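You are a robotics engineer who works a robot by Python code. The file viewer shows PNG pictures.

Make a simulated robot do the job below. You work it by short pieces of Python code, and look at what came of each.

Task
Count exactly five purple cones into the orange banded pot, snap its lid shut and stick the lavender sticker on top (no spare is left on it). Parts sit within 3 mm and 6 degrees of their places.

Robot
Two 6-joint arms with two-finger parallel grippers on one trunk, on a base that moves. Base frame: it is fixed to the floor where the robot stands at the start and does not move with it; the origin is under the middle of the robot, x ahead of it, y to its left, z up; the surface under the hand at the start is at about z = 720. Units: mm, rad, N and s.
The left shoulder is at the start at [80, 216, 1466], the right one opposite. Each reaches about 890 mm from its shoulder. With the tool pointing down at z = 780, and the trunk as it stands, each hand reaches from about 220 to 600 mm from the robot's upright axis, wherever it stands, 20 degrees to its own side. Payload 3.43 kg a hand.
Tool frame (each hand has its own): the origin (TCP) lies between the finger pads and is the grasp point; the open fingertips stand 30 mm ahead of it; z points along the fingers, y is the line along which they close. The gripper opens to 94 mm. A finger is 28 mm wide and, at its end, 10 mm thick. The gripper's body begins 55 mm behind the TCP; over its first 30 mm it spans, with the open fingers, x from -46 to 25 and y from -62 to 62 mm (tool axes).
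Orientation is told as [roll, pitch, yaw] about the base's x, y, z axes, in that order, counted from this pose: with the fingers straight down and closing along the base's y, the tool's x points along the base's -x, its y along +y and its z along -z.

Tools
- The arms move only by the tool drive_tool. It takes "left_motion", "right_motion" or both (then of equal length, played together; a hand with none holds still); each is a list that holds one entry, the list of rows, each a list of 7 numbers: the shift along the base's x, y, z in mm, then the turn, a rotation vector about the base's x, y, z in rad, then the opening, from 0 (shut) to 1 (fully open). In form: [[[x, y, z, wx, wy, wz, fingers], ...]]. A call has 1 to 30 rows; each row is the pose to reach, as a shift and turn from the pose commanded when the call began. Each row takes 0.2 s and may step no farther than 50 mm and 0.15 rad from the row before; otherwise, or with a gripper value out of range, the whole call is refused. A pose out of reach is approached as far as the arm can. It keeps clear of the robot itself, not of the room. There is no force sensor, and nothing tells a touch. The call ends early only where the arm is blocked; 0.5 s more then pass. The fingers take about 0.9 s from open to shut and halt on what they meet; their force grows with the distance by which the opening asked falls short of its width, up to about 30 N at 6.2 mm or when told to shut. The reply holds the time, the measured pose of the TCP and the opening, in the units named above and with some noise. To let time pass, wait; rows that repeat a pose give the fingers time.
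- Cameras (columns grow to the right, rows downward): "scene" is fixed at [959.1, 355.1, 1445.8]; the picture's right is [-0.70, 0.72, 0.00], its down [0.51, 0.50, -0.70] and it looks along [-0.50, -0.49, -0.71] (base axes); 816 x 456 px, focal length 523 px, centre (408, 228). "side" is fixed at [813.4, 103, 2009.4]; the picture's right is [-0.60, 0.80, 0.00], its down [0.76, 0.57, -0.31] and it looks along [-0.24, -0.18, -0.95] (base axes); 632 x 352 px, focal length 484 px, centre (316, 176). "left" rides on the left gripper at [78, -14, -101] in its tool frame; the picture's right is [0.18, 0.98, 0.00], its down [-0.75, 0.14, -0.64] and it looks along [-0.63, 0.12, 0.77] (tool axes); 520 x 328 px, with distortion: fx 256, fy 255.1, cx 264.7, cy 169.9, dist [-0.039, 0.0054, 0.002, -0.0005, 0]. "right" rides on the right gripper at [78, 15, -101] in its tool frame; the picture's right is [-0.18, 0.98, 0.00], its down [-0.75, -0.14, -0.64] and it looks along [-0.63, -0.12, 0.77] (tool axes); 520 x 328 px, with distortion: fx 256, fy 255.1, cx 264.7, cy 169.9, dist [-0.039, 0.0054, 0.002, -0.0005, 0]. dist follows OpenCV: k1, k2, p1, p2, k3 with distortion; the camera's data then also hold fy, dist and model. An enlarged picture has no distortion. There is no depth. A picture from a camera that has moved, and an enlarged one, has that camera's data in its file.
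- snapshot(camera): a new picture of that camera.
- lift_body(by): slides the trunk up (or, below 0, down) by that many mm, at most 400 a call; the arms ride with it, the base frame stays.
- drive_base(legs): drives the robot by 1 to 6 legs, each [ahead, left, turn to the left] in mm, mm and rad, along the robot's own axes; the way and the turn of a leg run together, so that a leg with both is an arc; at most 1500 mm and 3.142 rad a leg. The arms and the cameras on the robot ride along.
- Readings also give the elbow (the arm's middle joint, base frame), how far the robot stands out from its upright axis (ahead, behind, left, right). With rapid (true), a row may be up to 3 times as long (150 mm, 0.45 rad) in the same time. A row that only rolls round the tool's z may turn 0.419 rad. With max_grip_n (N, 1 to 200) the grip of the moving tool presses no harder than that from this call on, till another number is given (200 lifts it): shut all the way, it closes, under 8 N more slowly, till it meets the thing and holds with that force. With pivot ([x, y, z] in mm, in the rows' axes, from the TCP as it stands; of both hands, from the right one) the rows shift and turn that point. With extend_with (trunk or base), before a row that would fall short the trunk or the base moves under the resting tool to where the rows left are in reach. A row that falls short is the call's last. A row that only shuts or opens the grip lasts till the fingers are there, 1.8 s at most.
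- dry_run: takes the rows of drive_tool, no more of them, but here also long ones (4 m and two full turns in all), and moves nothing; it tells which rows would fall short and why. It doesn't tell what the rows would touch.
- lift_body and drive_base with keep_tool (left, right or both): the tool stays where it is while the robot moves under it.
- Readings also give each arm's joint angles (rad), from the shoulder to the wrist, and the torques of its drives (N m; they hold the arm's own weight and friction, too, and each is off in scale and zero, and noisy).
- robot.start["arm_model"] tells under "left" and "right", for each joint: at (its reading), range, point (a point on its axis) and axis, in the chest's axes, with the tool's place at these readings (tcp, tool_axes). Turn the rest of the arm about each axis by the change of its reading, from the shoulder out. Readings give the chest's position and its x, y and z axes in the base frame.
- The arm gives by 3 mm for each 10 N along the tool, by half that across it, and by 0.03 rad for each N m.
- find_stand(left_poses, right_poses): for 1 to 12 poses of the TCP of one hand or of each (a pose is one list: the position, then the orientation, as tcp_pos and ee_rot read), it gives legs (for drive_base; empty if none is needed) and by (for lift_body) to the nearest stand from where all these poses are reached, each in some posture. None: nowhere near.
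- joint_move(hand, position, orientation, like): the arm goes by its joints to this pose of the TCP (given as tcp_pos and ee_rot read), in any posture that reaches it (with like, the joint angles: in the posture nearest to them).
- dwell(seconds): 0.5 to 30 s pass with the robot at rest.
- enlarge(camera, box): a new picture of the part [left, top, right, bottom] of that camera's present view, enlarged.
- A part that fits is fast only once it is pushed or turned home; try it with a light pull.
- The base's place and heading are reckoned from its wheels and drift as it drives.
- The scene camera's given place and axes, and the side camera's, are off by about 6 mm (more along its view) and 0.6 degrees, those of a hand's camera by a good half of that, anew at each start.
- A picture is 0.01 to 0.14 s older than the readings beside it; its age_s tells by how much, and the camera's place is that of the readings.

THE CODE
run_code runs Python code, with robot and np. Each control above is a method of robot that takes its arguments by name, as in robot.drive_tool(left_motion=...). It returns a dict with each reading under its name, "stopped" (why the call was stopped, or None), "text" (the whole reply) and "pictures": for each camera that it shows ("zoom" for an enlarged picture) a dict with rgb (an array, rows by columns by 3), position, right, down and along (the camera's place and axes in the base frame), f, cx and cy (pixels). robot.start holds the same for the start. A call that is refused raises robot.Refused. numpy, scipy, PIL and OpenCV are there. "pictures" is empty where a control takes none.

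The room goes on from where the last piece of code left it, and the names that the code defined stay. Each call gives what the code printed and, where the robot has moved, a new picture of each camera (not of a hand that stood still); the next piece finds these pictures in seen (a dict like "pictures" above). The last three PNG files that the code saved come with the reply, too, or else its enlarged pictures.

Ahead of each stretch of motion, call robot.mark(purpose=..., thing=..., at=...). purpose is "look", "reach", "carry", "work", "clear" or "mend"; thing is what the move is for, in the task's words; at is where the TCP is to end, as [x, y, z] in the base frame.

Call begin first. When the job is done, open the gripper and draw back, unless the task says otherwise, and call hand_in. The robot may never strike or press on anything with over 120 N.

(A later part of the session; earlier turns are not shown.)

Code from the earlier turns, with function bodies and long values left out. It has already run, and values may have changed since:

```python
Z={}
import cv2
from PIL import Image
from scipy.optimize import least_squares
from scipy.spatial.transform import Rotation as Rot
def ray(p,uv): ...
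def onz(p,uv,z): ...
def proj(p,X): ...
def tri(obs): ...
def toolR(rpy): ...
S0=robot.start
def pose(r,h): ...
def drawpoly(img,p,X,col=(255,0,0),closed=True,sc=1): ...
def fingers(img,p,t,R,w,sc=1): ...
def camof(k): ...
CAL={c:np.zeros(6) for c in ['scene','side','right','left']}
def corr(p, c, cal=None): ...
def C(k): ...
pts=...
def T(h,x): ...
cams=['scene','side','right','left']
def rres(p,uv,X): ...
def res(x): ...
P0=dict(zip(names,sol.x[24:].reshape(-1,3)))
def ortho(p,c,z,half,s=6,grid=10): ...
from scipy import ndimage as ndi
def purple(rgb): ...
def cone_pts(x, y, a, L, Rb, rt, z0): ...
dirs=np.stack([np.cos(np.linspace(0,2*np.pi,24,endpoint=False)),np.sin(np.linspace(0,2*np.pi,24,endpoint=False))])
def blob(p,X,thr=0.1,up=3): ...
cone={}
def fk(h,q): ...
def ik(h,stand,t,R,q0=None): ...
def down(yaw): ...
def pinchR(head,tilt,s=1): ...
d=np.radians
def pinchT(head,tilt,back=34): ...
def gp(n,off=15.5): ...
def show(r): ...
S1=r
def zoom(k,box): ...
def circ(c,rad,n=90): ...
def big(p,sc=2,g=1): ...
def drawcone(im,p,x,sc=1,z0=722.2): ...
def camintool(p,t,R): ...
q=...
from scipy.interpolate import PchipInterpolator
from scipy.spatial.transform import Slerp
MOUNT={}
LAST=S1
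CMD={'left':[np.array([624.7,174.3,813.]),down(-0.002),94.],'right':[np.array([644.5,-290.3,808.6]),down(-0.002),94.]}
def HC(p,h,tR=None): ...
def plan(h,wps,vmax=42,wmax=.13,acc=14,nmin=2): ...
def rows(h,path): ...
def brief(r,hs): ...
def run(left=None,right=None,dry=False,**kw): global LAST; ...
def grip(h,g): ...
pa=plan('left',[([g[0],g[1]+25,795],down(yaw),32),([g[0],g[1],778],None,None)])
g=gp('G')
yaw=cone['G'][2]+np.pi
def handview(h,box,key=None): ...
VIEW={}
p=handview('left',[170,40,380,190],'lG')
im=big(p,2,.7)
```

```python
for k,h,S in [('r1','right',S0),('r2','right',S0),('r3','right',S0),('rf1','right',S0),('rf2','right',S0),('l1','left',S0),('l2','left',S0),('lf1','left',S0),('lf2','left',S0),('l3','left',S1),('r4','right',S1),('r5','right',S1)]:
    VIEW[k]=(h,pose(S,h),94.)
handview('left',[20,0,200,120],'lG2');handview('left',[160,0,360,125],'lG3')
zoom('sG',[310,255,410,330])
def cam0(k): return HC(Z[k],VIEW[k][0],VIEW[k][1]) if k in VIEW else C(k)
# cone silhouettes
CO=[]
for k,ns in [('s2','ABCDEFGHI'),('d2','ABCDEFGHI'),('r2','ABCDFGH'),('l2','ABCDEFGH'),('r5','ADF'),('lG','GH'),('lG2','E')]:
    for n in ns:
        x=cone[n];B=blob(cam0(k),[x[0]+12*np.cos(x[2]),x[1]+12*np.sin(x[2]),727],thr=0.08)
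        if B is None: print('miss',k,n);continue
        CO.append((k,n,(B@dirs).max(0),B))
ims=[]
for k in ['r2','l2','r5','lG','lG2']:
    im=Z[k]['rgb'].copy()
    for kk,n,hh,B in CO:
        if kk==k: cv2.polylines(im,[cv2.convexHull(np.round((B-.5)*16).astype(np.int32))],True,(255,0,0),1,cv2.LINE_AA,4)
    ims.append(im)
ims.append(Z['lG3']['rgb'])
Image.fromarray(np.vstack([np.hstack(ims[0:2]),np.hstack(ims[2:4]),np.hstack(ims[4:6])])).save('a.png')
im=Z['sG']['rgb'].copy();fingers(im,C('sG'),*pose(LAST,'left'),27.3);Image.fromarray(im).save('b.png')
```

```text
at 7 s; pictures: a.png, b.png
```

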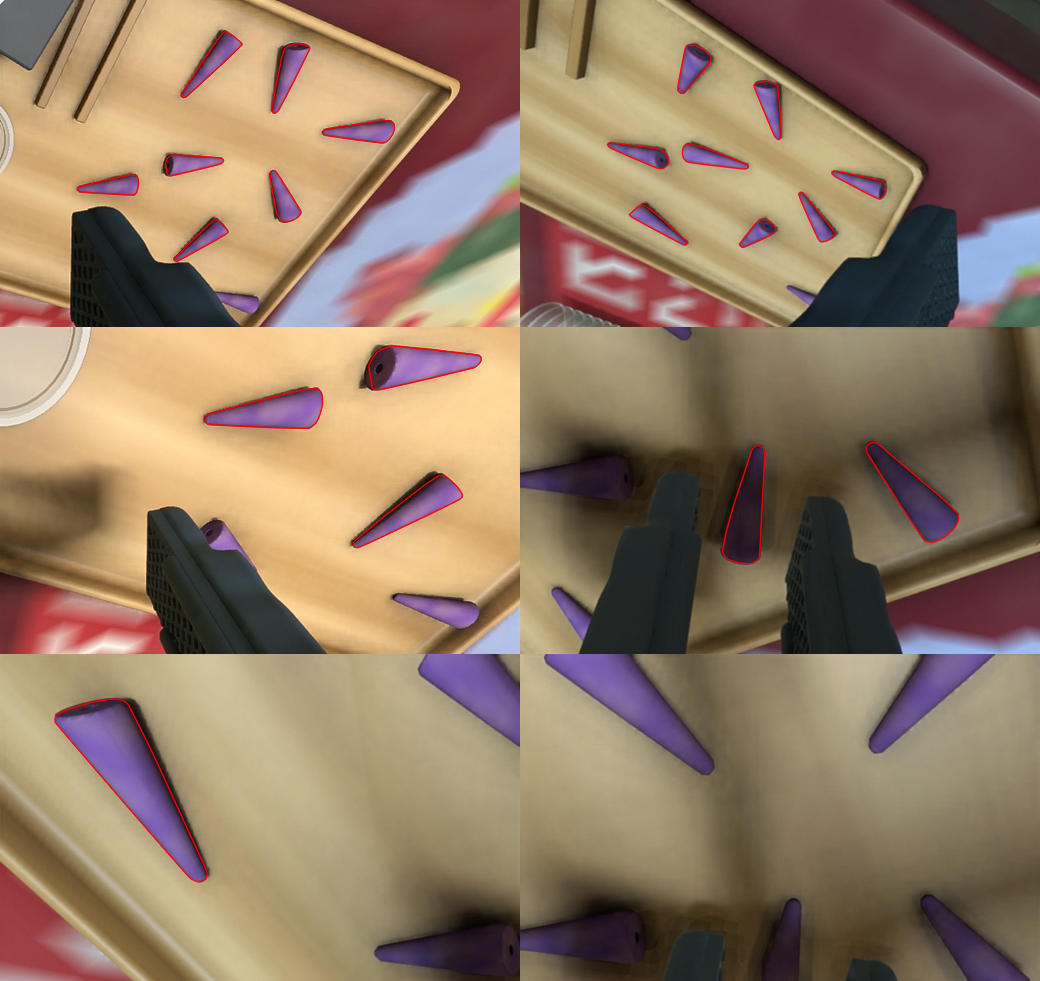

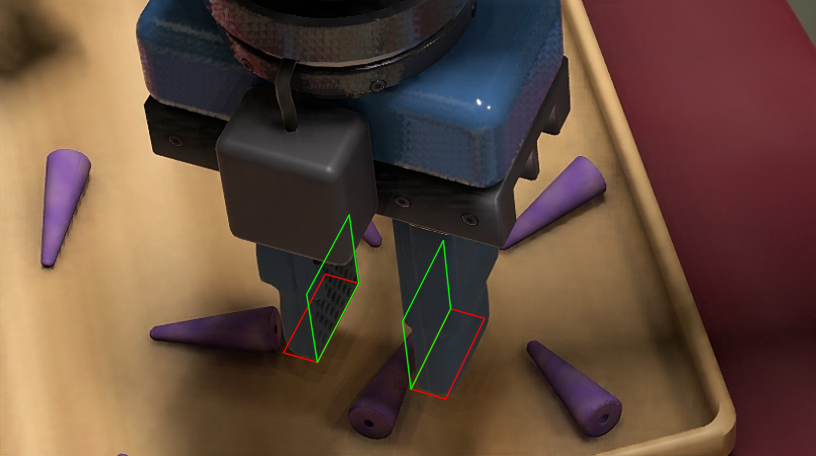

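```python
def edgepts(p,c,rad,mode='ridge',win=2.,n=48,sig=1.0,skip=None,sub=None):
    """search radially (in the plane of the circle) for a bright ridge or an edge"""
    g=p['rgb'].astype(np.float32);g=g.min(2) if sub is None else sub(g);g=cv2.GaussianBlur(g,(0,0),sig);out=[]
    rs=np.arange(-win,win+1e-6,.05)
    for a in np.linspace(0,2*np.pi,n,endpoint=False):
        X=np.array(c)+np.outer(rad+rs,[np.cos(a),np.sin(a),0]);uv=proj(p,X)
        if uv.min()<2 or uv[:,0].max()>g.shape[1]-2 or uv[:,1].max()>g.shape[0]-2: continue
        v=ndi.map_coordinates(g,[uv[:,1]-.5,uv[:,0]-.5],order=3)
        s={'ridge':v,'valley':-v,'fall':-np.gradient(v),'rise':np.gradient(v)}[mode];i=np.argmax(s)
        if 2<i<len(rs)-3 and (skip is None or not skip(uv[i])): out.append(uv[i])
    return np.array(out)
def rays(p,UV):
    UV=np.atleast_2d(UV);x=(UV[:,0]-p['cx'])/p['f'];y=(UV[:,1]-p['cy'])/p.get('fy',p['f'])
    return x[:,None]*p['right']+y[:,None]*p['down']+p['along']
def cres(p,UV,c,rad):
    D=rays(p,UV);X=p['position']+D*((c[2]-p['position'][2])/D[:,2])[:,None];return np.linalg.norm(X[:,:2]-c[:2],axis=1)-rad
def fitcirc(p,c,rad,mode,win=2.,it=2,**kw):
    c=np.array(c,float)
    for i in range(it):
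        E=edgepts(p,c,rad,mode,win if i==0 else min(win,1.),**kw)
        s=least_squares(lambda x:cres(p,E,np.r_[x[:2],c[2]],x[2]),[c[0],c[1],rad],loss='cauchy',f_scale=.15);c[:2]=s.x[:2];rad=s.x[2]
    return c,rad,E[np.abs(s.fun)<.35]
CIRC=[];ims=[]
for k,nm,c,rad,mode,win in [('s3','rim',P0['rim'],28.2,'ridge',1.5),('d3','rim',P0['rim'],28.2,'ridge',1.5),('l1','rim',P0['rim'],28.2,'ridge',1.5),('l3','rim',P0['rim']+[2,0,0],28.2,'ridge',2.5),
   ('s5','lid',P0['lid'],29.2,'fall',1.5),('d1','lid',P0['lid'],29.2,'fall',1.5),('r1','lid',P0['lid'],29.2,'fall',1.5),('r4','lid',P0['lid']+[1.5,.5,0],29.2,'fall',2),
   ('s4','stk',P0['stk'],17.7,'valley',1.2),('d4','stk',P0['stk'],17.7,'valley',1.2),('r3','stk',P0['stk'],17.7,'valley',1.5)]:
    p=cam0(k);cc,rr,E=fitcirc(p,c,rad,mode,win);print(k,nm,cc,round(rr,2),len(E));CIRC.append((k,nm,E))
    im=p['rgb'].copy()
    for u,v in E: cv2.circle(im,(int(u),int(v)),1,(255,0,0),-1)
    ims.append(cv2.resize(im,(400,240)))
ims.append(ims[0]*0)
Image.fromarray(np.vstack([np.hstack(ims[i:i+4]) for i in (0,4,8)])).save('a.png')
```

```text
s3 rim [699.29 139.11 759.66] 27.74 47
d3 rim [699.79 139.53 759.66] 27.72 46
l1 rim [701.89 139.9  759.66] 27.75 46
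l3 rim [702.98 140.81 759.66] 27.78 41
s5 lid [ 582.05 -277.21  725.55] 29.01 48
d1 lid [ 582.1  -276.88  725.55] 29.01 48
r1 lid [ 583.16 -276.5   725.55] 29.08 48
r4 lid [ 584.29 -277.68  725.55] 29.15 24
s4 stk [ 489.59 -267.35  761.87] 17.89 48
d4 stk [ 489.82 -267.33  761.87] 17.91 48
r3 stk [ 490.76 -267.14  761.87] 17.98 16
at 7 s; pictures: a.png
```

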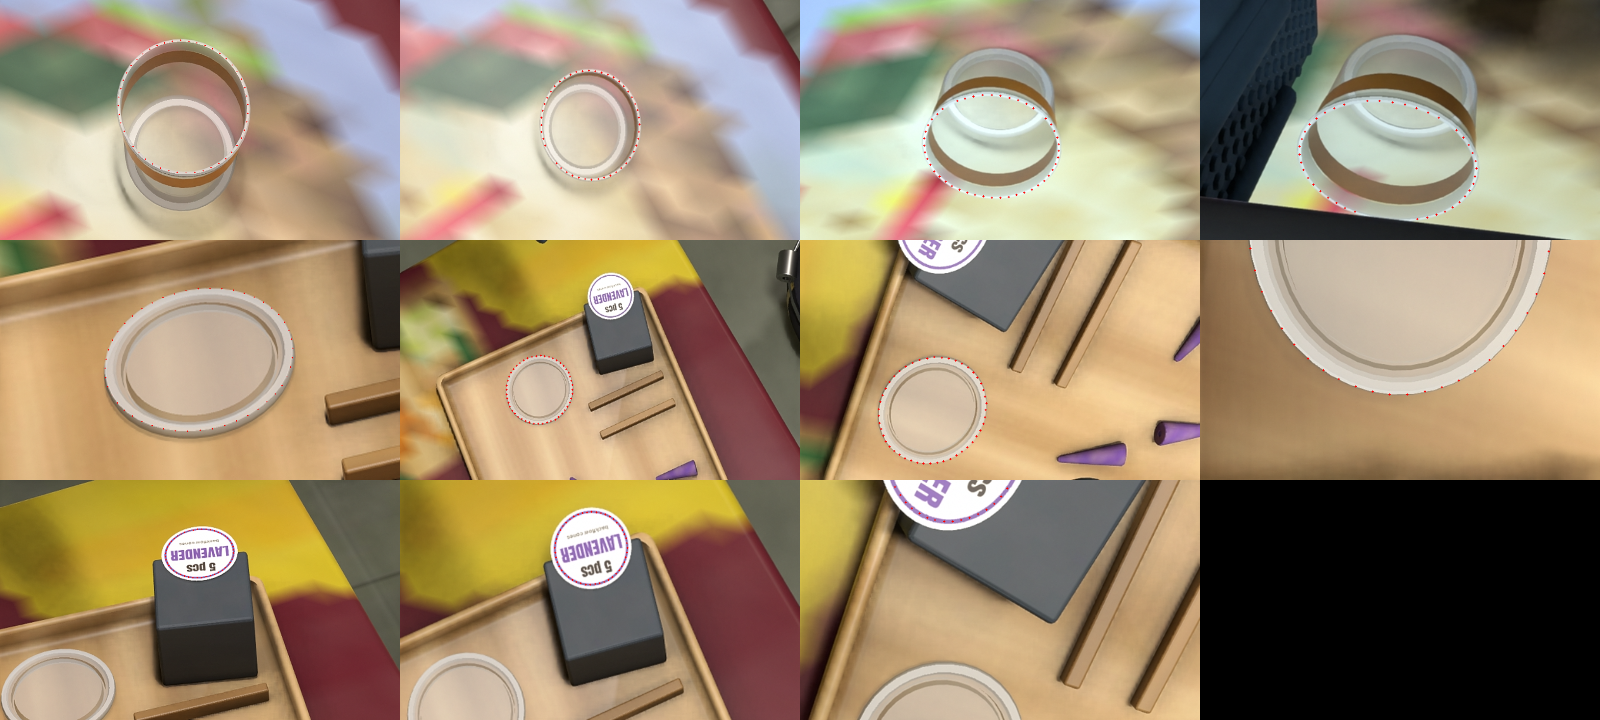

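```python
TIPS=[('lG','I',(36.5,265)),('lG3','D',(185,111)),('lG3','C',(358,90)),('lG3','G',(273,252)),('lG3','H',(409,249)),('lG2','F',(383,299)),('lG2','E',(200,219)),('r5','I',(397,270)),('r5','A',(210,92)),('r5','D',(476,32)),('r5','F',(357,215))]
for n in 'ABCDEFGHI': TIPS+=[(k,n,(u,v)) for k,u,v in pts[n]]
# tool points seen by a camera: (picture, key of the tool pose, point, pixel, sigma)
FP=[('sgR','r1',[0,-47,30],(346.5,331.5),1.),('sgR','r1',[0,56,29.5],(478,412),1.),('dgR','r1',[0,56,29.5],(376.5,300),1.),
('sgL','l1',[0,-47,30],(284,288),1.5),('sgL','l1',[0,56,29.5],(461,397),2.),
('sg2','r4',[0,-47,30],(352,283),1.),('sg2','r4',[0,56,29.5],(494,403),1.),('sg3','l3',[-13.5,52,29.7],(446,418),1.),
('sG','lG',[-13.5,-18.6,29.7],(301,355),.8),('sG','lG',[-13.5,18.6,29.7],(429,392),.8),
('rf1','r1',[13.4,-47,29.4],(279,62),.8),('rf1','r1',[-13.4,-47,29.4],(324,163),1.),('rf2','r1',[13.4,47,29.4],(161,48),.8),('rf2','r1',[-13.4,47,29.4],(158,160),1.),
('lf1','l1',[13.4,-47,29.4],(319,46),.8),('lf1','l1',[-13.4,-47,29.4],(322,151),1.),('lf2','l1',[13.4,47,29.4],(213,46),.8),('lf2','l1',[-13.4,47,29.4],(172,140),1.),
('lG','lG',[13.4,-13.65,29.4],(182,149),.8),('lG','lG',[13.4,13.65,29.4],(288,169),.8),('lG','lG',[-13.4,13.65,29.4],(264,251),1.)]
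NOM={}
for h,c,a,rr in [('left',[78,-14,-101],[-.6302,.1195,.7672],[.1851,.9827,0]),('right',[78,15,-101],[-.6302,-.1185,.7673],[-.1851,.9827,0])]:
    A=np.array([rr,np.cross(a,rr),a]).T;U,_,Vt=np.linalg.svd(A);NOM[h]=(np.array(c,float),U@Vt)
EST={'scene':CAL['scene'].copy(),'side':CAL['side'].copy(),'left':np.zeros(6),'right':np.zeros(6),'shape':np.array([35,6,1.8,722.2]),
 'rim':np.r_[P0['rim'],27.75],'lid':np.r_[P0['lid'],29.05],'stk':np.r_[P0['stk'],17.9]}
for n in cone: EST['c'+n]=cone[n][:3].copy()
def vid(k): return 'v'+VIEW[k][0][0]+'_'.join('%.1f'%a for a in VIEW[k][1][0])
def BA(verbose=True):
    for k in VIEW: EST.setdefault(vid(k),np.zeros(6))
    keys=list(EST);off=np.cumsum([0]+[len(EST[k]) for k in keys])
    def unpack(x): return {k:x[off[i]:off[i+1]] for i,k in enumerate(keys)}
    def f(x,parts=None):
        E=unpack(x);r=[];cc={}
        def tp(k):
            t,R=VIEW[k][1];e=E[vid(k)];return t+e[:3],Rot.from_rotvec(e[3:]).as_matrix()@R
        def G(k):
            if k not in cc:
                if k in VIEW:
                    h=VIEW[k][0];t,R=tp(k);c,A=NOM[h];q=dict(Z[k]);q['position']=t+R@(c+E[h][:3]);q['right'],q['down'],q['along']=(R@A@Rot.from_rotvec(E[h][3:]).as_matrix()).T
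                else: q=corr(Z[k],camof(k),E)
                cc[k]=q
            return cc[k]
        def add(n,v):
            r.append(v)
            if parts is not None: parts.append((n,v))
        for c in ['scene','side']: add(c,E[c]/np.array([5,5,9,.009,.009,.009]))
        for c in ['left','right']: add(c,E[c]/np.array([3,3,3,.005,.005,.005]))
        for k in keys:
            if k[0]=='v': add(k,E[k]/np.array([.6,.6,.6,.0018,.0018,.0018]))
        L,Rb,rt,z0=E['shape'];cp={n:cone_pts(*E['c'+n],L,Rb,rt,z0) for n in cone}
        for k,n,hh,B in CO:
            p=G(k);sc=np.linalg.norm(p['position']-cp[n][0])/p['f'];e=((proj(p,cp[n])@dirs).max(0)-hh)*sc;add(k+n,(e-e.mean()*.7)/1.2)
        for k,n,uv in TIPS: add('tip'+k+n,rres(G(k),uv,cp[n][40:80].mean(0))/.7)
        for k,nm,UV in CIRC: add(k+nm,cres(G(k),UV,E[nm][:3],E[nm][3])/.6)
        for k,kt,X,uv,s in FP:
            t,R=tp(kt);add('f'+k,rres(G(k),uv,t+R@np.array(X,float))/s)
        return np.concatenate(r)
    x0=np.concatenate([EST[k] for k in keys]);s=least_squares(f,x0,x_scale='jac',loss='soft_l1',f_scale=1.5,max_nfev=15)
    sd=unpack(np.sqrt(np.diag(np.linalg.inv(s.jac.T@s.jac))));EST.update({k:v.copy() for k,v in unpack(s.x).items()})
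    for c in ['scene','side']: CAL[c]=EST[c]
    for h in NOM: MOUNT[h]=(NOM[h][0]+EST[h][:3],NOM[h][1]@Rot.from_rotvec(EST[h][3:]).as_matrix())
    for n in cone: cone[n]=np.r_[EST['c'+n],EST['shape'][:3]]
    print('cost',s.cost,len(s.fun))
    for k in keys:
        if k in cams or k[0]=='v': print(k,EST[k][:3],np.degrees(EST[k][3:]),sd[k][:3])
        elif verbose or k[0]!='c': print(k,EST[k],sd[k])
    parts=[];f(s.x,parts);print([(n,np.round(v,1).tolist()) for n,v in parts if n[0]=='f'])
BA()
```

```text
cost 42.8178873582836 1582
scene [-2.56 -1.74  1.73] [ 1.1  -0.65 -0.12] [1.93 1.9  1.62]
side [ 2.72 -0.94 -3.52] [-0.22  0.05 -0.26] [3.37 3.55 1.89]
left [ 1.6   2.07 -0.52] [ 0.   -0.01 -0.06] [0.5  0.51 0.58]
right [-2.    0.84  1.1 ] [-0.13  0.08  0.14] [0.64 0.72 0.69]
shape [ 34.58   5.91   1.53 724.29] [0.16 0.1  0.12 0.65]
rim [701.2  140.5  763.03  27.64] [0.6  0.55 0.69 0.07]
lid [ 583.58 -276.24  727.84   29.04] [0.55 0.56 0.71 0.07]
stk [ 491.18 -266.67  764.01   17.92] [0.56 0.59 0.74 0.07]
cA [ 626.53 -173.33   -1.63] [0.51 0.5  0.01]
cB [ 553.08 -127.23   -0.67] [0.49 0.5  0.01]
cC [564.69 -91.68  -0.06] [0.48 0.5  0.01]
cD [ 618.04 -153.32    1.43] [0.5  0.49 0.01]
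cE [ 668.66 -203.71    0.73] [0.55 0.56 0.01]
cF [ 665.47 -114.37   -0.85] [0.51 0.49 0.01]
cG [666.63 -71.78  -2.68] [0.5  0.49 0.01]
cH [621.57 -27.89  -1.72] [0.5  0.48 0.01]
cI [733.64 -81.99  -1.98] [0.6  0.55 0.01]
vl651.5_-80.7_775.9 [-0.43 -0.18 -0.57] [-0.02  0.    0.03] [0.44 0.43 0.54]
vr532.8_-322.7_1007.9 [ 0.48 -0.06  0.14] [-0.01 -0.02 -0.03] [0.54 0.5  0.51]
vl513.4_140.2_1013.0 [ 0.08  0.3  -0.12] [ 0.03  0.02 -0.01] [0.51 0.51 0.5 ]
vl624.7_174.1_813.0 [ 0.06 -0.69  0.36] [-0.04 -0.04 -0.03] [0.49 0.51 0.51]
vr644.5_-290.7_808.8 [-0.16  0.64  0.1 ] [0.02 0.   0.01] [0.47 0.51 0.48]
[('fsgR', [0.6, 0.6]), ('fsgR', [0.4, -0.2]), ('fdgR', [-0.2, -0.4]), ('fsgL', [0.2, 0.6]), ('fsgL', [-0.0, -0.9]), ('fsg2', [1.3, 0.9]), ('fsg2', [-0.2, -1.0]), ('fsg3', [0.1, -0.9]), ('fsG', [1.1, -0.1]), ('fsG', [0.8, -0.4]), ('frf1', [0.2, 0.7]), ('frf1', [0.4, -0.1]), ('frf2', [-1.7, 0.9]), ('frf2', [-1.2, -1.0]), ('flf1', [0.5, 0.8]), ('flf1', [0.5, -0.1]), ('flf2', [-0.6, 0.1]), ('flf2', [-0.7, 0.4]), ('flG', [0.4, 1.0]), ('flG', [-0.9, 0.2]), ('flG', [-0.1, -0.4])]
at 7 s; pictures: none, as the robot has not moved
```

```python
Z0=EST['shape'][3];POT=EST['rim'][:3].copy()
def drawcone(im,p,x,sc=1,z0=None):
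    uv=proj(p,cone_pts(*x,Z0 if z0 is None else z0))*sc-.5;h=cv2.convexHull(np.round(uv*16).astype(np.int32));cv2.polylines(im,[h],True,(255,0,0),1,cv2.LINE_AA,4)
def gp(n,off=14.):
    x,y,a=cone[n][:3];return np.array([x+off*np.cos(a),y+off*np.sin(a),755.5])
g=gp('G');print(g)
robot.mark(purpose='reach',thing='first purple cone',at=list(g))
run(left=plan('left',[(g,None,None)],acc=8))
r=run(left=grip('left',0),max_grip_n=10)
p=handview('left',[170,40,380,190]);Image.fromarray(big(p,2,.7)).save('a.png')
assert 7<r['left_gripper_width']<14
yp=d(0)
over=np.r_[POT[:2]+1.5*np.array([np.cos(yp),np.sin(yp)]),803]
robot.mark(purpose='carry',thing='first purple cone',at=list(over))
run(left=plan('left',[(g+[0,2,22],None,None),(g*.6+over*.4+[0,0,34],None,None),(over+[-3,-18,7],down(yp),None),(over,None,None)]))
p=handview('left',[170,40,380,190],'lP1')
im=big(p,2,.7);fingers(im,p,*pose(LAST,'left'),LAST['left_gripper_width'],2);drawpoly(im,p,circ(POT,27.64),sc=2)
Image.fromarray(im).save('b.png')
```

```text
[654.12 -78.07 755.5 ]
left [654.  -79.  754.8] rot [ 0.1  0.1 25.8] w 27.3 | vs cmd [-0.12 -0.93 -0.7 ] [ 0.03  0.08 -0.28] tq [-1.46, 19.98, -1.1, 6.56, 0.27, -0.24, 0.12]
t 8.1 stopped None chest z 1265.2
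left [654.3 -78.6 754.6] rot [ 0.1  0.1 25.7] w 11.2 | vs cmd [ 0.18 -0.53 -0.9 ] [ 0.    0.13 -0.34] tq [-1.67, 19.91, -1.2, 6.85, 0.28, -0.3, 0.16]
t 10.1 stopped None chest z 1265.2
left [703.2 139.2 801.2] rot [-0.1  0.2 -0.1] w 11.2 | vs cmd [ 0.5 -1.3 -1.8] [-0.11  0.17 -0.06] tq [-2.05, 17.87, -1.27, 6.72, 0.19, -0.21, 0.21]
t 12.5 stopped None chest z 1265.2
at 13 s; pictures: scene, left, side, a.png, b.png
```

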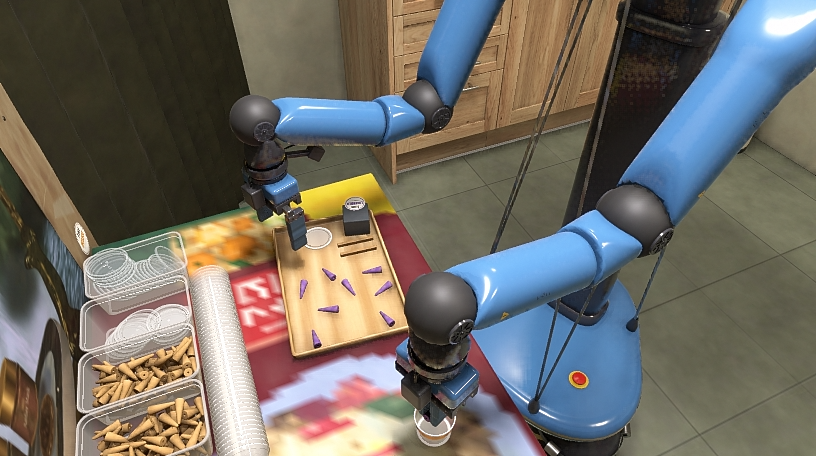

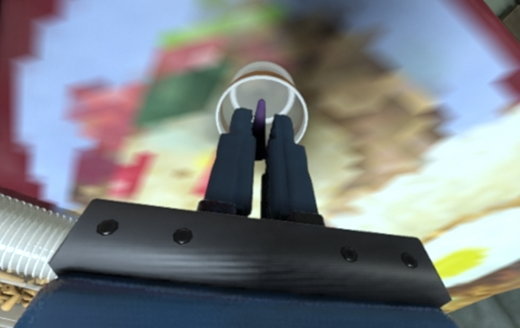

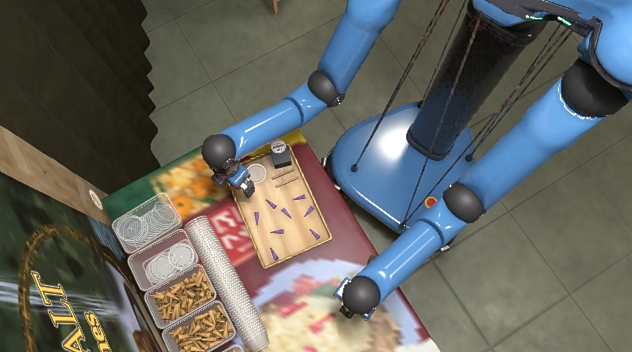

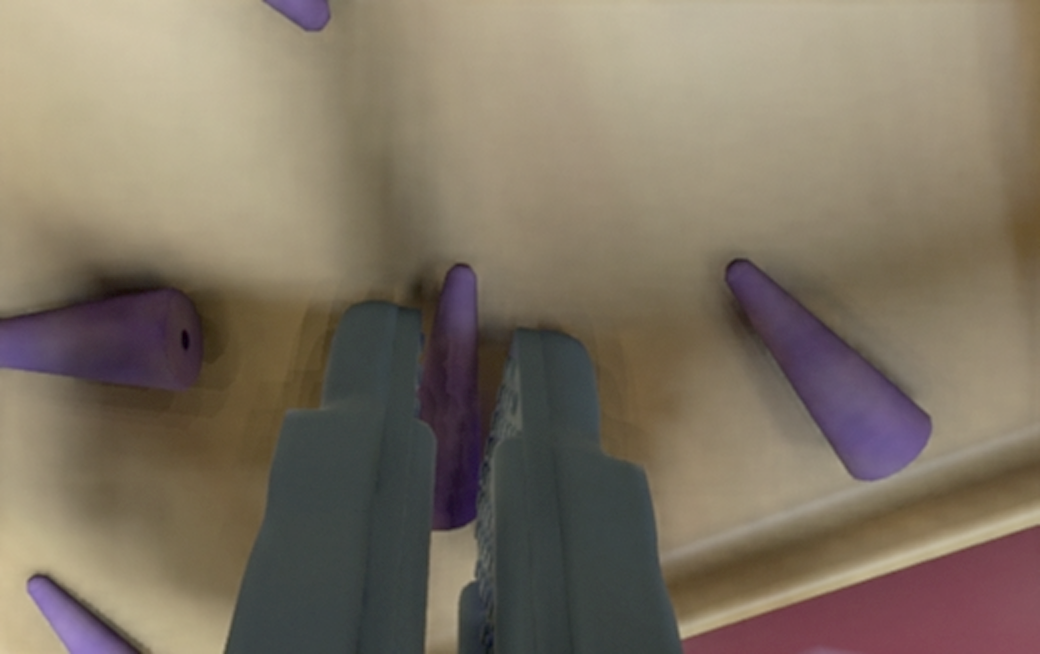

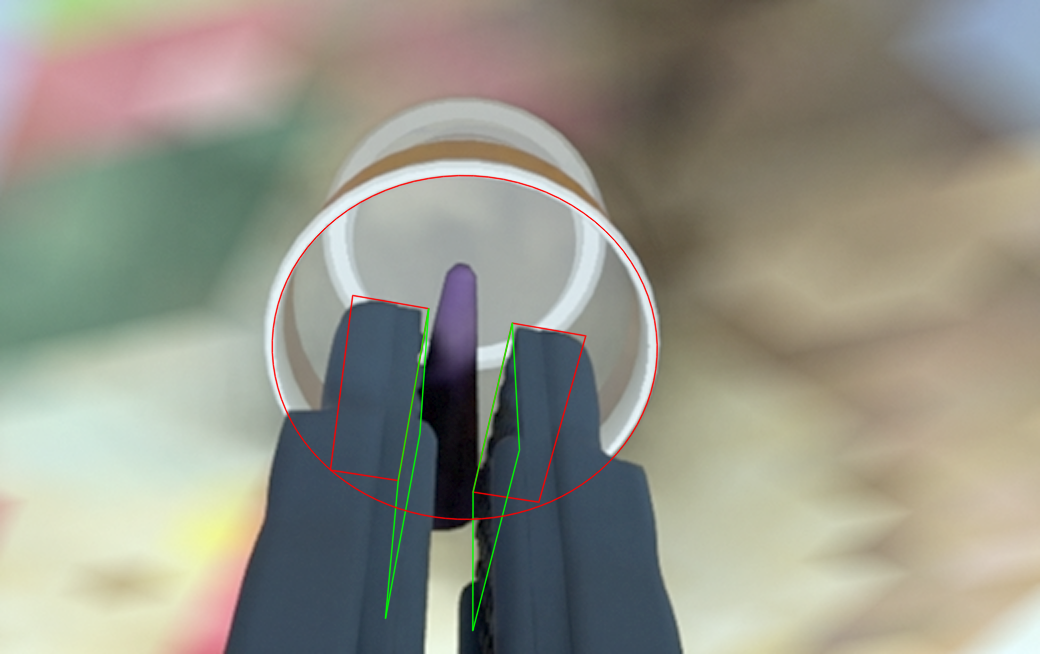

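```python
CMD['left'][0]=CMD['left'][0]+[0.2,-0.9,-0.6]
cc,rr,E=fitcirc(p,POT,27.64,'ridge',1.5,skip=lambda uv:uv[1]>200);print(cc,rr);CIRC.append(('lP1','rim',E))
inn=np.r_[POT[:2]+[0.2,0],772]
run(left=plan('left',[(inn,None,None)],acc=8))
robot.mark(purpose='clear',thing='first purple cone',at=[*inn[:2],805])
run(left=grip('left',17.5))
def nextcone(n,yaw,name):
    g=gp(n);t=CMD['left'][0];pre=np.r_[g[:2],776]
    robot.mark(purpose='reach',thing=name,at=list(g))
    u=(g-t)*[1,1,0];u/=np.linalg.norm(u)
    run(left=plan('left',[(np.r_[t[:2],799],CMD['left'][1],CMD['left'][2]),(np.r_[t[:2],811]+u*25,None,None),(np.r_[g[:2],794]-u*25,down(yaw),27),(pre,None,None)]))
    p=handview('left',[170,40,380,190],'l'+n)
    im=big(p,2,.7);fingers(im,p,*pose(LAST,'left'),LAST['left_gripper_width'],2)
    for m in cone: drawcone(im,p,cone[m],2)
    Image.fromarray(im).save('a.png')
    x=cone[n];B=blob(p,[x[0]+12*np.cos(x[2]),x[1]+12*np.sin(x[2]),729],thr=0.08)
    if B is not None:
        hh=(B@dirs).max(0);s=least_squares(lambda y:(proj(p,cone_pts(*y,*x[3:],Z0))@dirs).max(0)-hh,x[:3]);print('cone seen vs map',s.x-x[:3]);CO.append(('l'+n,n,hh,B))
    Image.fromarray(robot.enlarge(camera='scene',box=[390,385,490,455])['pictures']['zoom']['rgb']).save('b.png')
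nextcone('C',cone['C'][2],'second purple cone')
```

```text
[700.47 139.91 763.03] 27.385894157481854
left [702.3 141.4 771.5] rot [-0.1  0.2  0. ] w 11.2 | vs cmd [ 0.9  0.9 -0.5] [-0.11  0.17  0.  ] tq [-1.74, 16.65, -1.35, 7.03, 0.28, -0.22, 0.14]
t 13.9 stopped None chest z 1265.2
left [702.5 141.4 771.1] rot [-0.1  0.2  0. ] w 17.9 | vs cmd [ 1.1  0.9 -0.9] [-0.11  0.17  0.  ] tq [-1.74, 17.54, -1.24, 6.93, 0.27, -0.24, 0.15]
t 14.7 stopped None chest z 1265.2
left [579.4 -92.7 776.3] rot [ 0.1  0.2 -3.5] w 29.9 | vs cmd [ 0.73 -0.15  0.3 ] [0.13 0.22 0.06] tq [-1.86, 17.3, -1.16, 6.73, 0.18, -0.34, 0.19]
t 17.5 stopped None chest z 1265.2
cone seen vs map [ 0.67  0.03 -0.  ]
at 18 s; pictures: scene, left, side, a.png, b.png
```

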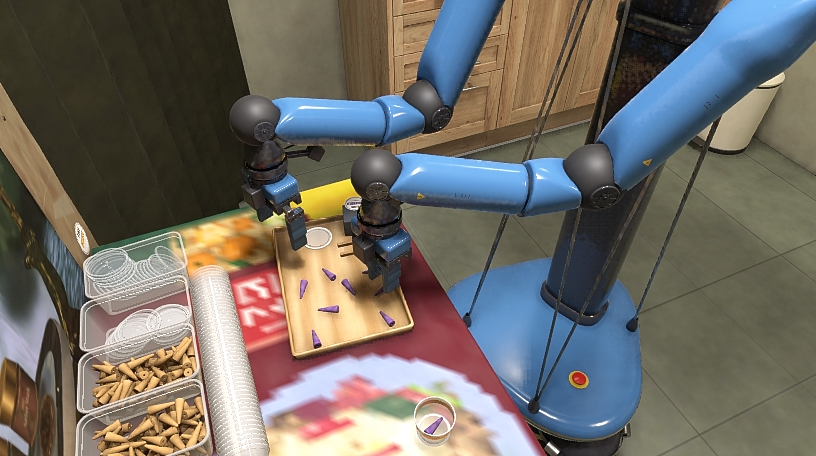

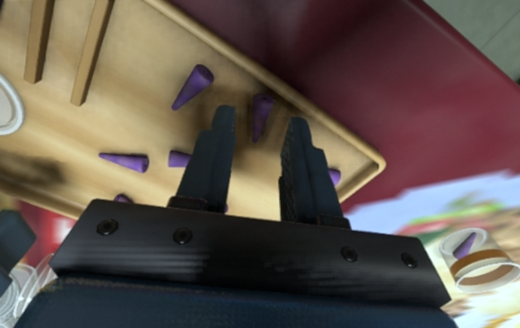

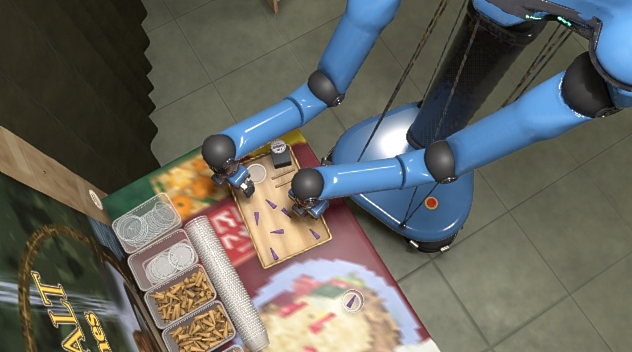

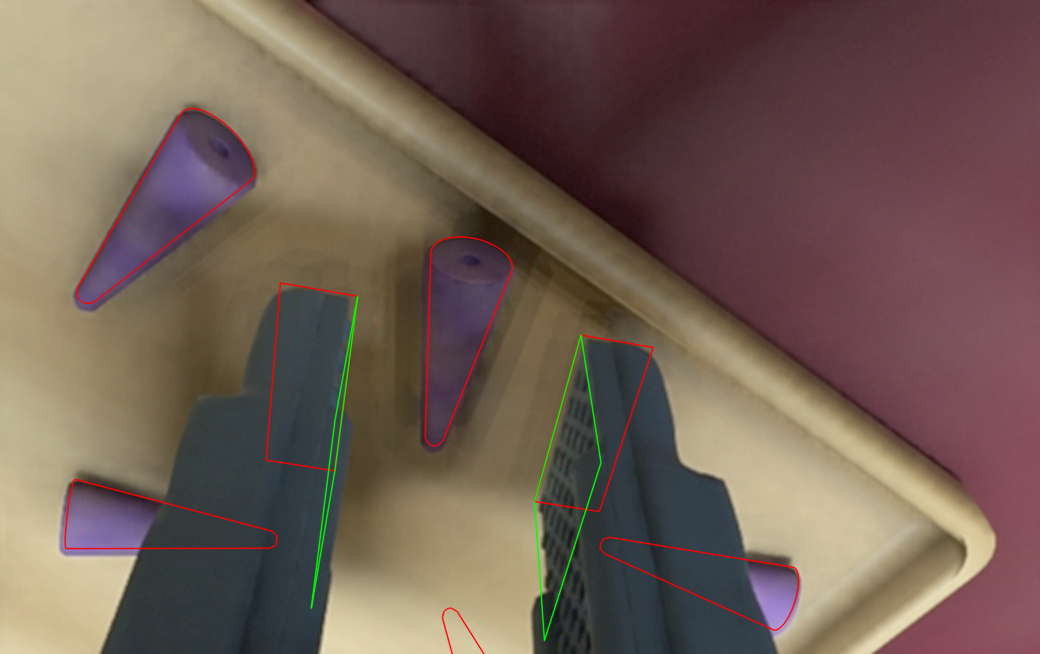

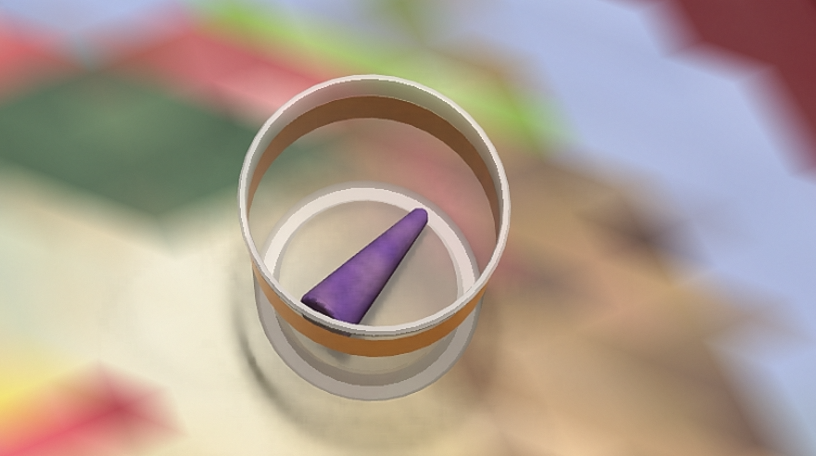

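```python
p=HC(Z['lC'],'left')
# tray rim: outer top line in several views
def line3(p,a,b):
    o,d1=ray(p,a);_,d2=ray(p,b);n=np.cross(d1,d2);return o,n/np.linalg.norm(n)
for z in (730,734,738,742):
    print(z,'outer hand',onz(p,(305/2,0),z)[:2],onz(p,(950/2,480/2),z)[:2],'inner hand',onz(p,(198/2,0),z)[:2],onz(p,(930/2,520/2),z)[:2])
print('floor edge',onz(p,(255/2,90/2),Z0),onz(p,(700/2,385/2),Z0),onz(p,(915/2,525/2),Z0))
print(tri([(C('s2'),(680,283)),(C('d2'),(474,207)),(HC(Z['r2'],'right',VIEW['r2'][1]),(450,89)),(p,(972/2,545/2))]))
ims=[]
for k,z in [('d2',Z0),('d2',736),('s2',736)]:
    ims.append(ortho(C(k),(580,-90),z,45,6))
ims.append(ortho(p,(580,-90),Z0,45,6))
Image.fromarray(np.vstack([np.hstack(ims[:2]),np.hstack(ims[2:])])).save('a.png')
```

```text
730 outer hand [ 533.93 -116.25] [592.96  -8.42] inner hand [ 535.58 -129.31] [601.32  -8.46]
734 outer hand [ 533.   -115.81] [590.44 -10.89] inner hand [ 534.61 -128.52] [598.58 -10.93]
738 outer hand [ 532.08 -115.37] [587.92 -13.36] inner hand [ 533.64 -127.73] [595.83 -13.4 ]
742 outer hand [ 531.15 -114.93] [585.39 -15.83] inner hand [ 532.67 -126.94] [593.08 -15.87]
floor edge [ 547.11 -123.23  724.29] [583.74 -52.32 724.29] [606.64  -7.14 724.29]
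(array([601.98,  -2.91, 734.5 ]), [1.1, 1.4, 1.5, 0.6])
at 18 s; pictures: a.png
```

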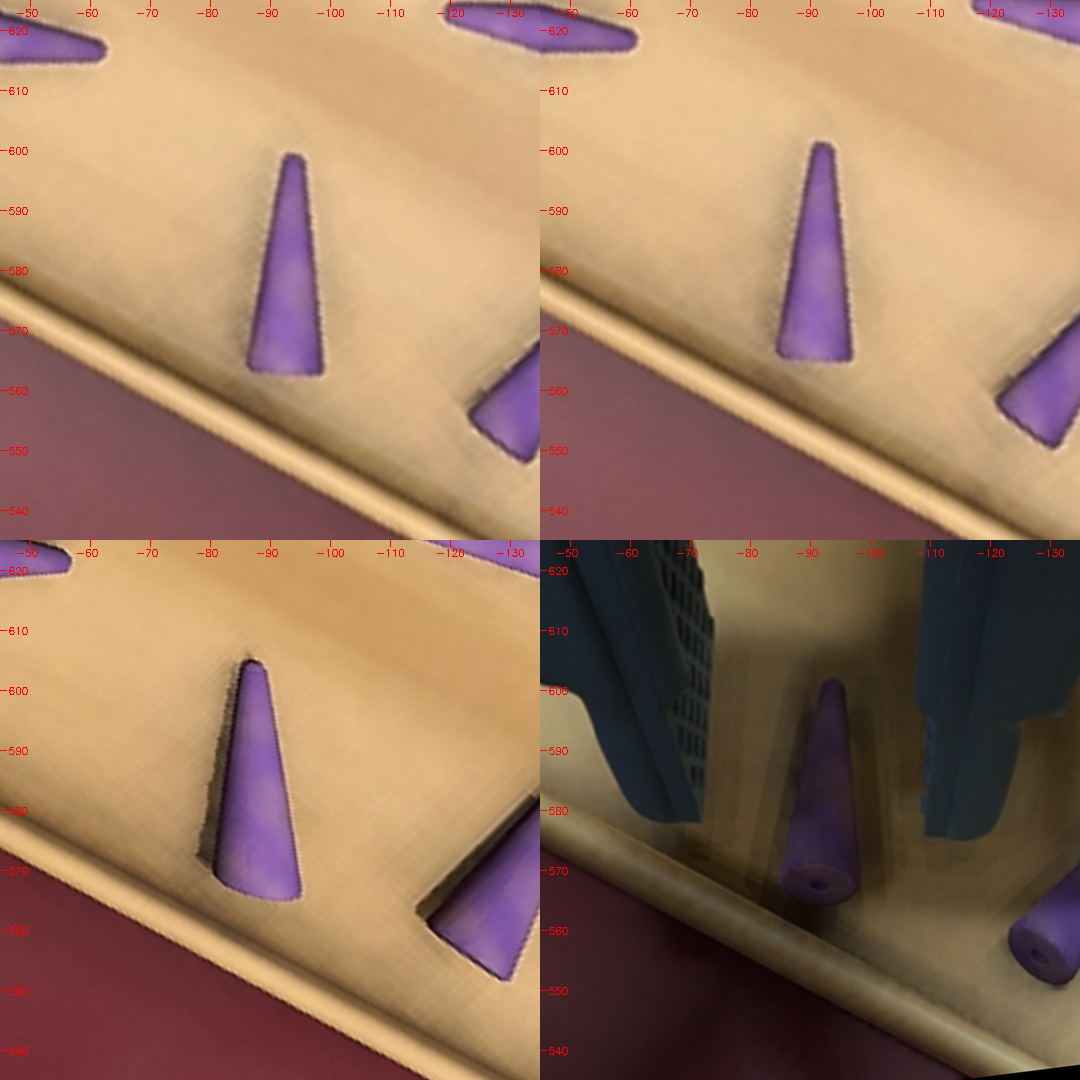

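```python
def takecone(n,name,g,opening=None,yp=0.,off=(0,0),zin=774):
    robot.mark(purpose='reach',thing=name,at=list(g))
    pa=plan('left',[(g,None,None)],acc=5 if opening else 8)
    if opening: pa=[(t,R,opening) for t,R,_ in pa]
    run(left=pa)
    r=run(left=grip('left',0),max_grip_n=10)
    assert 7<r['left_gripper_width']<14
    over=np.r_[POT[:2]+np.array(off)+[-.7,-.3],804];inn=np.r_[over[:2],zin]
    robot.mark(purpose='carry',thing=name,at=list(inn))
    u=(over-g)*[1,1,0];u/=np.linalg.norm(u)
    run(left=plan('left',[(g+[0,0,20]+u*2,CMD['left'][1],None),(g*.6+over*.4+[0,0,34],None,None),(over-u*18+[0,0,7],down(yp),None),(over,None,None)]))
    p=handview('left',[170,40,380,190],'lP'+n)
    im=big(p,2,.7);drawpoly(im,p,circ(POT,27.64),sc=2);Image.fromarray(im).save('c.png')
    cc,rr,E=fitcirc(p,POT,27.64,'ridge',1.5,skip=lambda uv:uv[1]>200);print('pot',cc,rr);CIRC.append(('lP'+n,'rim',E))
    assert np.linalg.norm(cc[:2]-POT[:2])<2.2 and LAST['left_gripper_width']>7
    run(left=plan('left',[(inn,None,None)],acc=10))
    robot.mark(purpose='clear',thing=name,at=[*inn[:2],805])
    run(left=grip('left',16.5))
takecone('C','second purple cone',gp('C',17)+[0,-1.2,0],opening=20,yp=0.,off=(0,1.5))
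nextcone('F',cone['F'][2],'third purple cone')
```

```text
left [582.3 -94.2 754.8] rot [ 0.   0.2 -3.5] w 20.9 | vs cmd [ 0.64 -0.26 -0.7 ] [0.01 0.17 0.06] tq [-1.77, 16.72, -1.26, 7.05, 0.24, -0.31, 0.15]
t 18.8 stopped None chest z 1265.2
left [582.  -93.2 755.4] rot [ 0.   0.2 -3.5] w 10.1 | vs cmd [ 0.34  0.74 -0.1 ] [0.01 0.23 0.06] tq [-1.52, 17.4, -1.42, 6.33, 0.29, -0.18, 0.12]
t 20.4 stopped None chest z 1265.2
left [700.1 142.  805.3] rot [0.  0.2 0.2] w 10.1 | vs cmd [-0.4  0.3  1.3] [-0.    0.17  0.17] tq [-2.14, 17.2, -1.41, 6.91, 0.16, -0.2, 0.14]
t 22.9 stopped None chest z 1265.2
pot [701.09 141.   763.03] 27.788564451120017
left [701.3 140.6 774.3] rot [0.  0.1 0.2] w 10.1 | vs cmd [ 0.8 -1.1  0.3] [-0.    0.06  0.17] tq [-2.0, 16.64, -1.17, 7.12, 0.28, -0.26, 0.16]
t 24.0 stopped None chest z 1265.2
left [701.4 140.5 773.9] rot [0.  0.1 0.2] w 16.0 | vs cmd [ 0.9 -1.2 -0.1] [-0.    0.06  0.17] tq [-1.64, 17.49, -1.26, 6.82, 0.27, -0.27, 0.16]
t 24.6 stopped None chest z 1265.2
left [ 676.4 -124.9  778.1] rot [  0.1   0.3 -48.9] w 27.1 | vs cmd [ 1.69 -0.02  2.1 ] [ 0.29  0.1  -0.22] tq [-1.86, 22.6, -1.35, 6.61, 0.29, -0.26, 0.16]
t 27.7 stopped None chest z 1265.2
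cone seen vs map [ 1.68 -0.49  0.01]
at 28 s; pictures: scene, left, side, c.png, a.png, b.png
```

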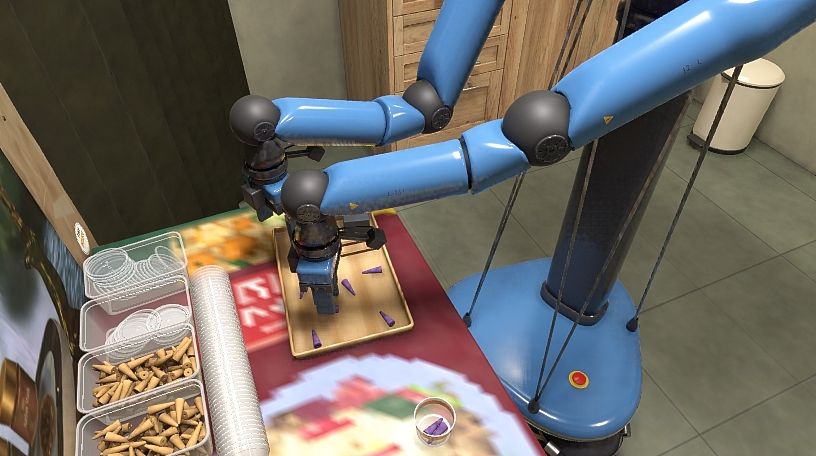

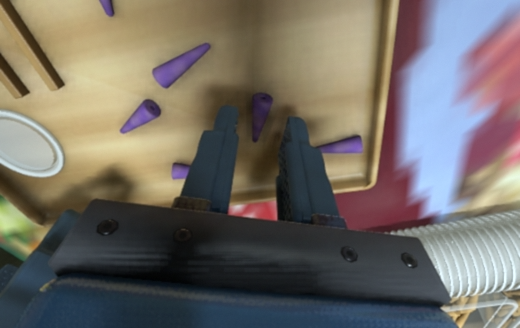

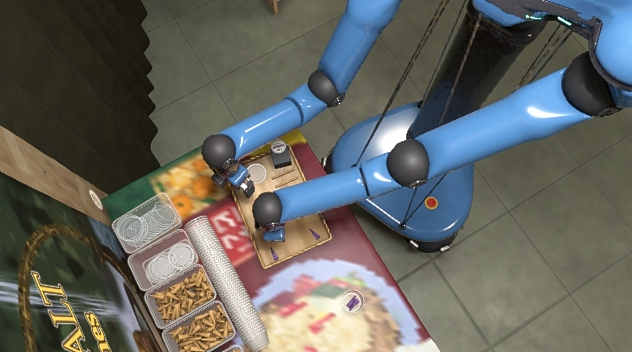

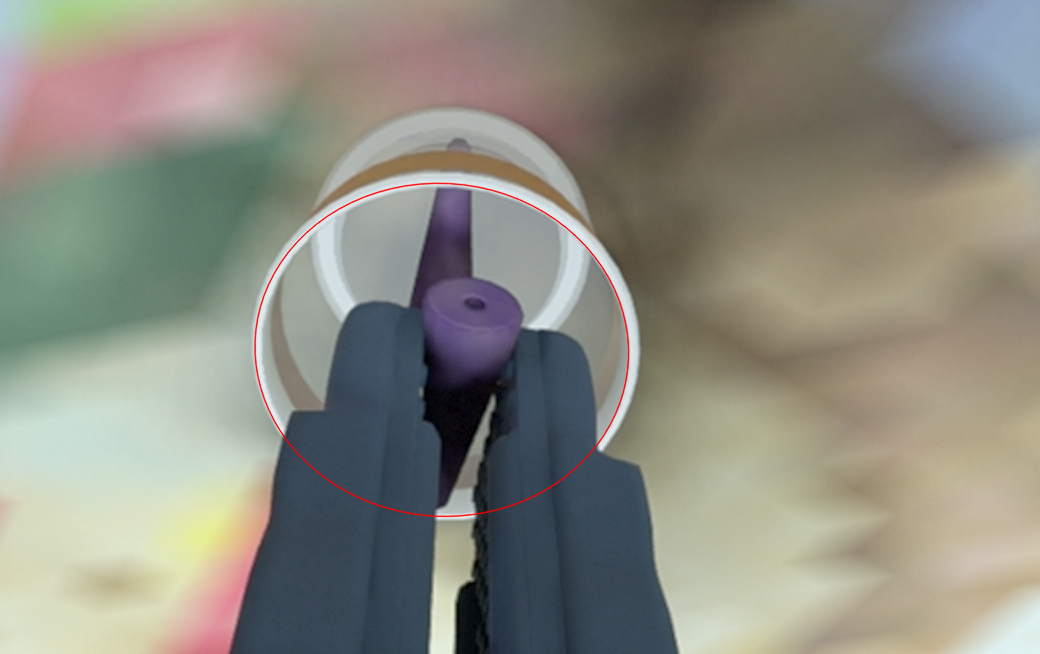

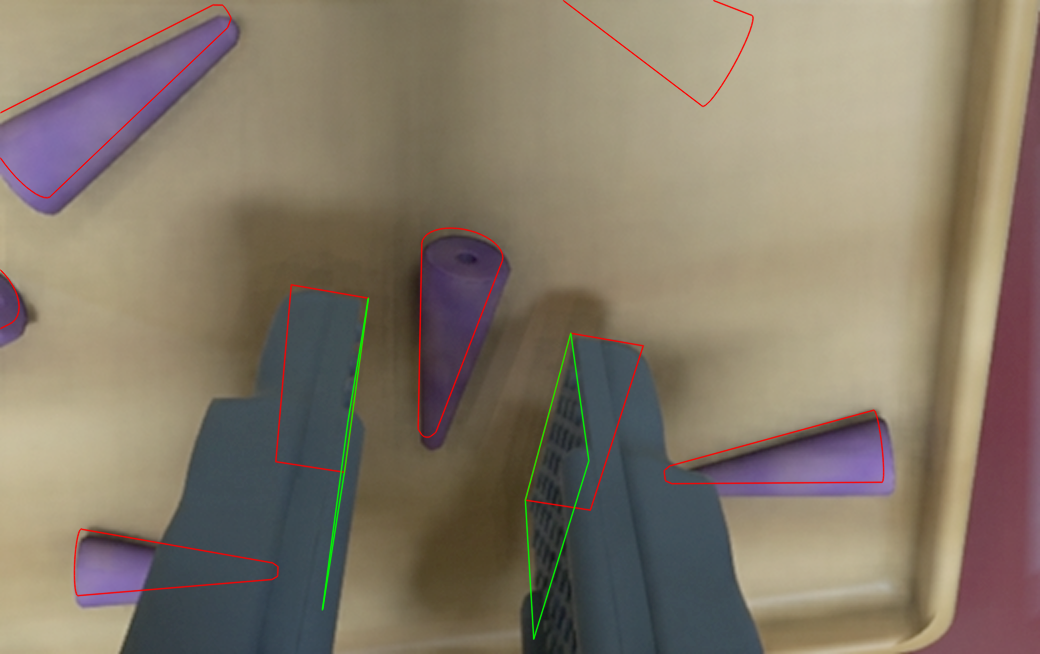

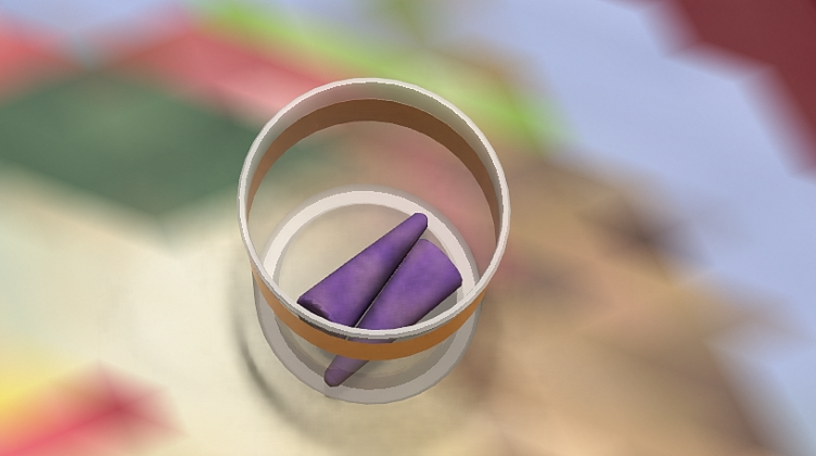

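```python
def potnow(z=None):
    zoom('sP',[390,385,490,455]);c,rr,E=fitcirc(C('sP'),POT if z is None else np.r_[POT[:2],z],27.64,'ridge',2.5);return c,rr,len(E)
print(fitcirc(C('s3'),POT,27.64,'ridge',2.5)[:2],potnow())
I3=(np.zeros(3),np.eye(3))
def onx(p,uv,x):
    o,dd=ray(p,uv);return o+dd*(x-o[0])/dd[0]
pt=HC(Z['lF'],'left',I3)
for uv in [(362,298),(290,293),(270,330),(256,397),(212,399),(197,435),(183,495),(120,652),(573,338),(640,350),(658,390),(668,460),(712,478),(722,505),(733,570),(762,652),(360,425)]:
    print(uv,onx(pt,np.array(uv)/2,13.5))
```

```text
(array([701.18, 140.49, 763.03]), np.float64(27.629628623222857)) (array([701.74, 140.91, 763.03]), np.float64(27.606975423614433), 47)
(362, 298) [ 13.5  -14.38  30.74]
(290, 293) [ 13.5  -23.51  28.68]
(270, 330) [ 13.5  -24.58  18.27]
(256, 397) [ 13.5  -23.92   2.92]
(212, 399) [ 13.5  -28.39   1.12]
(197, 435) [ 13.5  -28.61  -6.08]
(183, 495) [ 13.5  -27.94 -16.43]
(120, 652) [ 13.5  -28.59 -38.12]
(573, 338) [13.5  13.96 29.76]
(640, 350) [13.5  23.2  29.64]
(658, 390) [13.5  24.37 19.61]
(668, 460) [13.5  23.43  3.59]
(712, 478) [13.5  28.36  1.29]
(722, 505) [13.5  28.63 -3.84]
(733, 570) [ 13.5   27.73 -15.29]
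(762, 652) [ 13.5   28.33 -27.25]
(360, 425) [ 13.5  -12.21   0.64]
at 28 s; pictures: 072_zoom.png
```

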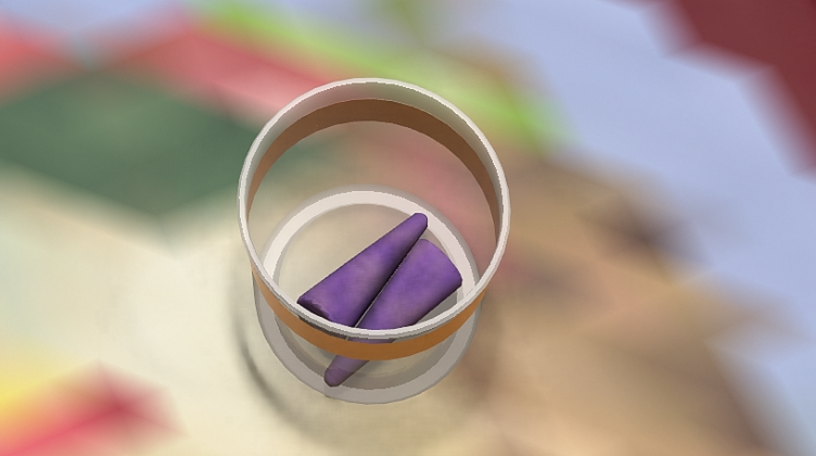

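```python
POT=potnow()[0];CIRC=[c for c in CIRC]
def takecone(n,name,g,opening=None,yp=0.,off=(0,0),zin=774):
    robot.mark(purpose='reach',thing=name,at=list(g))
    pa=plan('left',[(g,None,None)],acc=5 if opening else 8)
    if opening: pa=[(t,R,opening) for t,R,_ in pa]
    run(left=pa)
    r=run(left=grip('left',0),max_grip_n=10)
    assert 7<r['left_gripper_width']<14
    over=np.r_[POT[:2]+np.array(off)+[-.7,0],800];inn=np.r_[over[:2],zin]
    robot.mark(purpose='carry',thing=name,at=list(inn))
    u=(over-g)*[1,1,0];u/=np.linalg.norm(u)
    run(left=plan('left',[(g+[0,0,20]+u*2,CMD['left'][1],None),(g*.6+over*.4+[0,0,36],None,None),(over-u*18+[0,0,9],down(yp),None),(over,None,None)]))
    p=handview('left',[170,40,380,190]);im=big(p,2,.7);drawpoly(im,p,circ(POT,27.64),sc=2);Image.fromarray(im).save('c.png')
    cc,rr,E=fitcirc(p,POT,27.64,'ridge',1.5,skip=lambda uv:uv[1]>200);print('pot',cc,rr)
    assert np.linalg.norm(cc[:2]-POT[:2])<2.5 and LAST['left_gripper_width']>7
    run(left=plan('left',[(inn,None,None)],acc=10))
    robot.mark(purpose='clear',thing=name,at=[*inn[:2],805])
    run(left=grip('left',16))
takecone('F','third purple cone',gp('F',15.5)+[0,0,0.2],yp=0.,off=(-.5,-1.2),zin=779)
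nextcone('D',cone['D'][2]-np.pi,'fourth purple cone')
```

```text
left [ 676.1 -125.9  756.5] rot [  0.1   0.3 -48.9] w 27.1 | vs cmd [0.41 0.11 0.8 ] [ 0.29  0.1  -0.22] tq [-1.8, 22.29, -1.13, 6.37, 0.27, -0.27, 0.17]
t 28.8 stopped None chest z 1265.2
left [ 676.4 -125.5  756.1] rot [  0.1   0.3 -48.9] w 10.9 | vs cmd [0.71 0.51 0.4 ] [ 0.29  0.1  -0.22] tq [-1.71, 22.02, -1.23, 5.94, 0.23, -0.2, 0.15]
t 30.6 stopped None chest z 1264.6
left [700.4 139.4 800.4] rot [ 0.   0.1 -0.3] w 10.9 | vs cmd [-0.15 -0.31  0.4 ] [ 0.    0.11 -0.29] tq [-1.83, 17.54, -1.23, 6.64, 0.21, -0.26, 0.18]
t 33.6 stopped None chest z 1264.6
pot [701.69 140.3  763.03] 27.732041222860964
left [700.4 140.4 778.4] rot [ 0.   0.1 -0.3] w 10.9 | vs cmd [-0.15  0.69 -0.6 ] [ 0.    0.11 -0.29] tq [-2.19, 16.82, -1.33, 6.69, 0.28, -0.17, 0.19]
t 34.7 stopped None chest z 1264.6
left [700.5 140.4 777.9] rot [ 0.   0.1 -0.3] w 16.0 | vs cmd [-0.05  0.69 -1.1 ] [ 0.    0.11 -0.29] tq [-1.77, 17.52, -1.26, 7.03, 0.29, -0.28, 0.19]
t 35.2 stopped None chest z 1264.6
left [ 619.7 -138.9  775.4] rot [ -0.1   0.1 -98. ] w 26.8 | vs cmd [-0.34  0.57 -0.6 ] [0.13 0.1  0.2 ] tq [-1.95, 19.92, -1.51, 6.91, 0.2, -0.3, 0.18]
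t 39.5 stopped None chest z 1264.6
cone seen vs map [0.66 0.48 0.01]
at 40 s; pictures: scene, left, side, c.png, a.png, b.png
```

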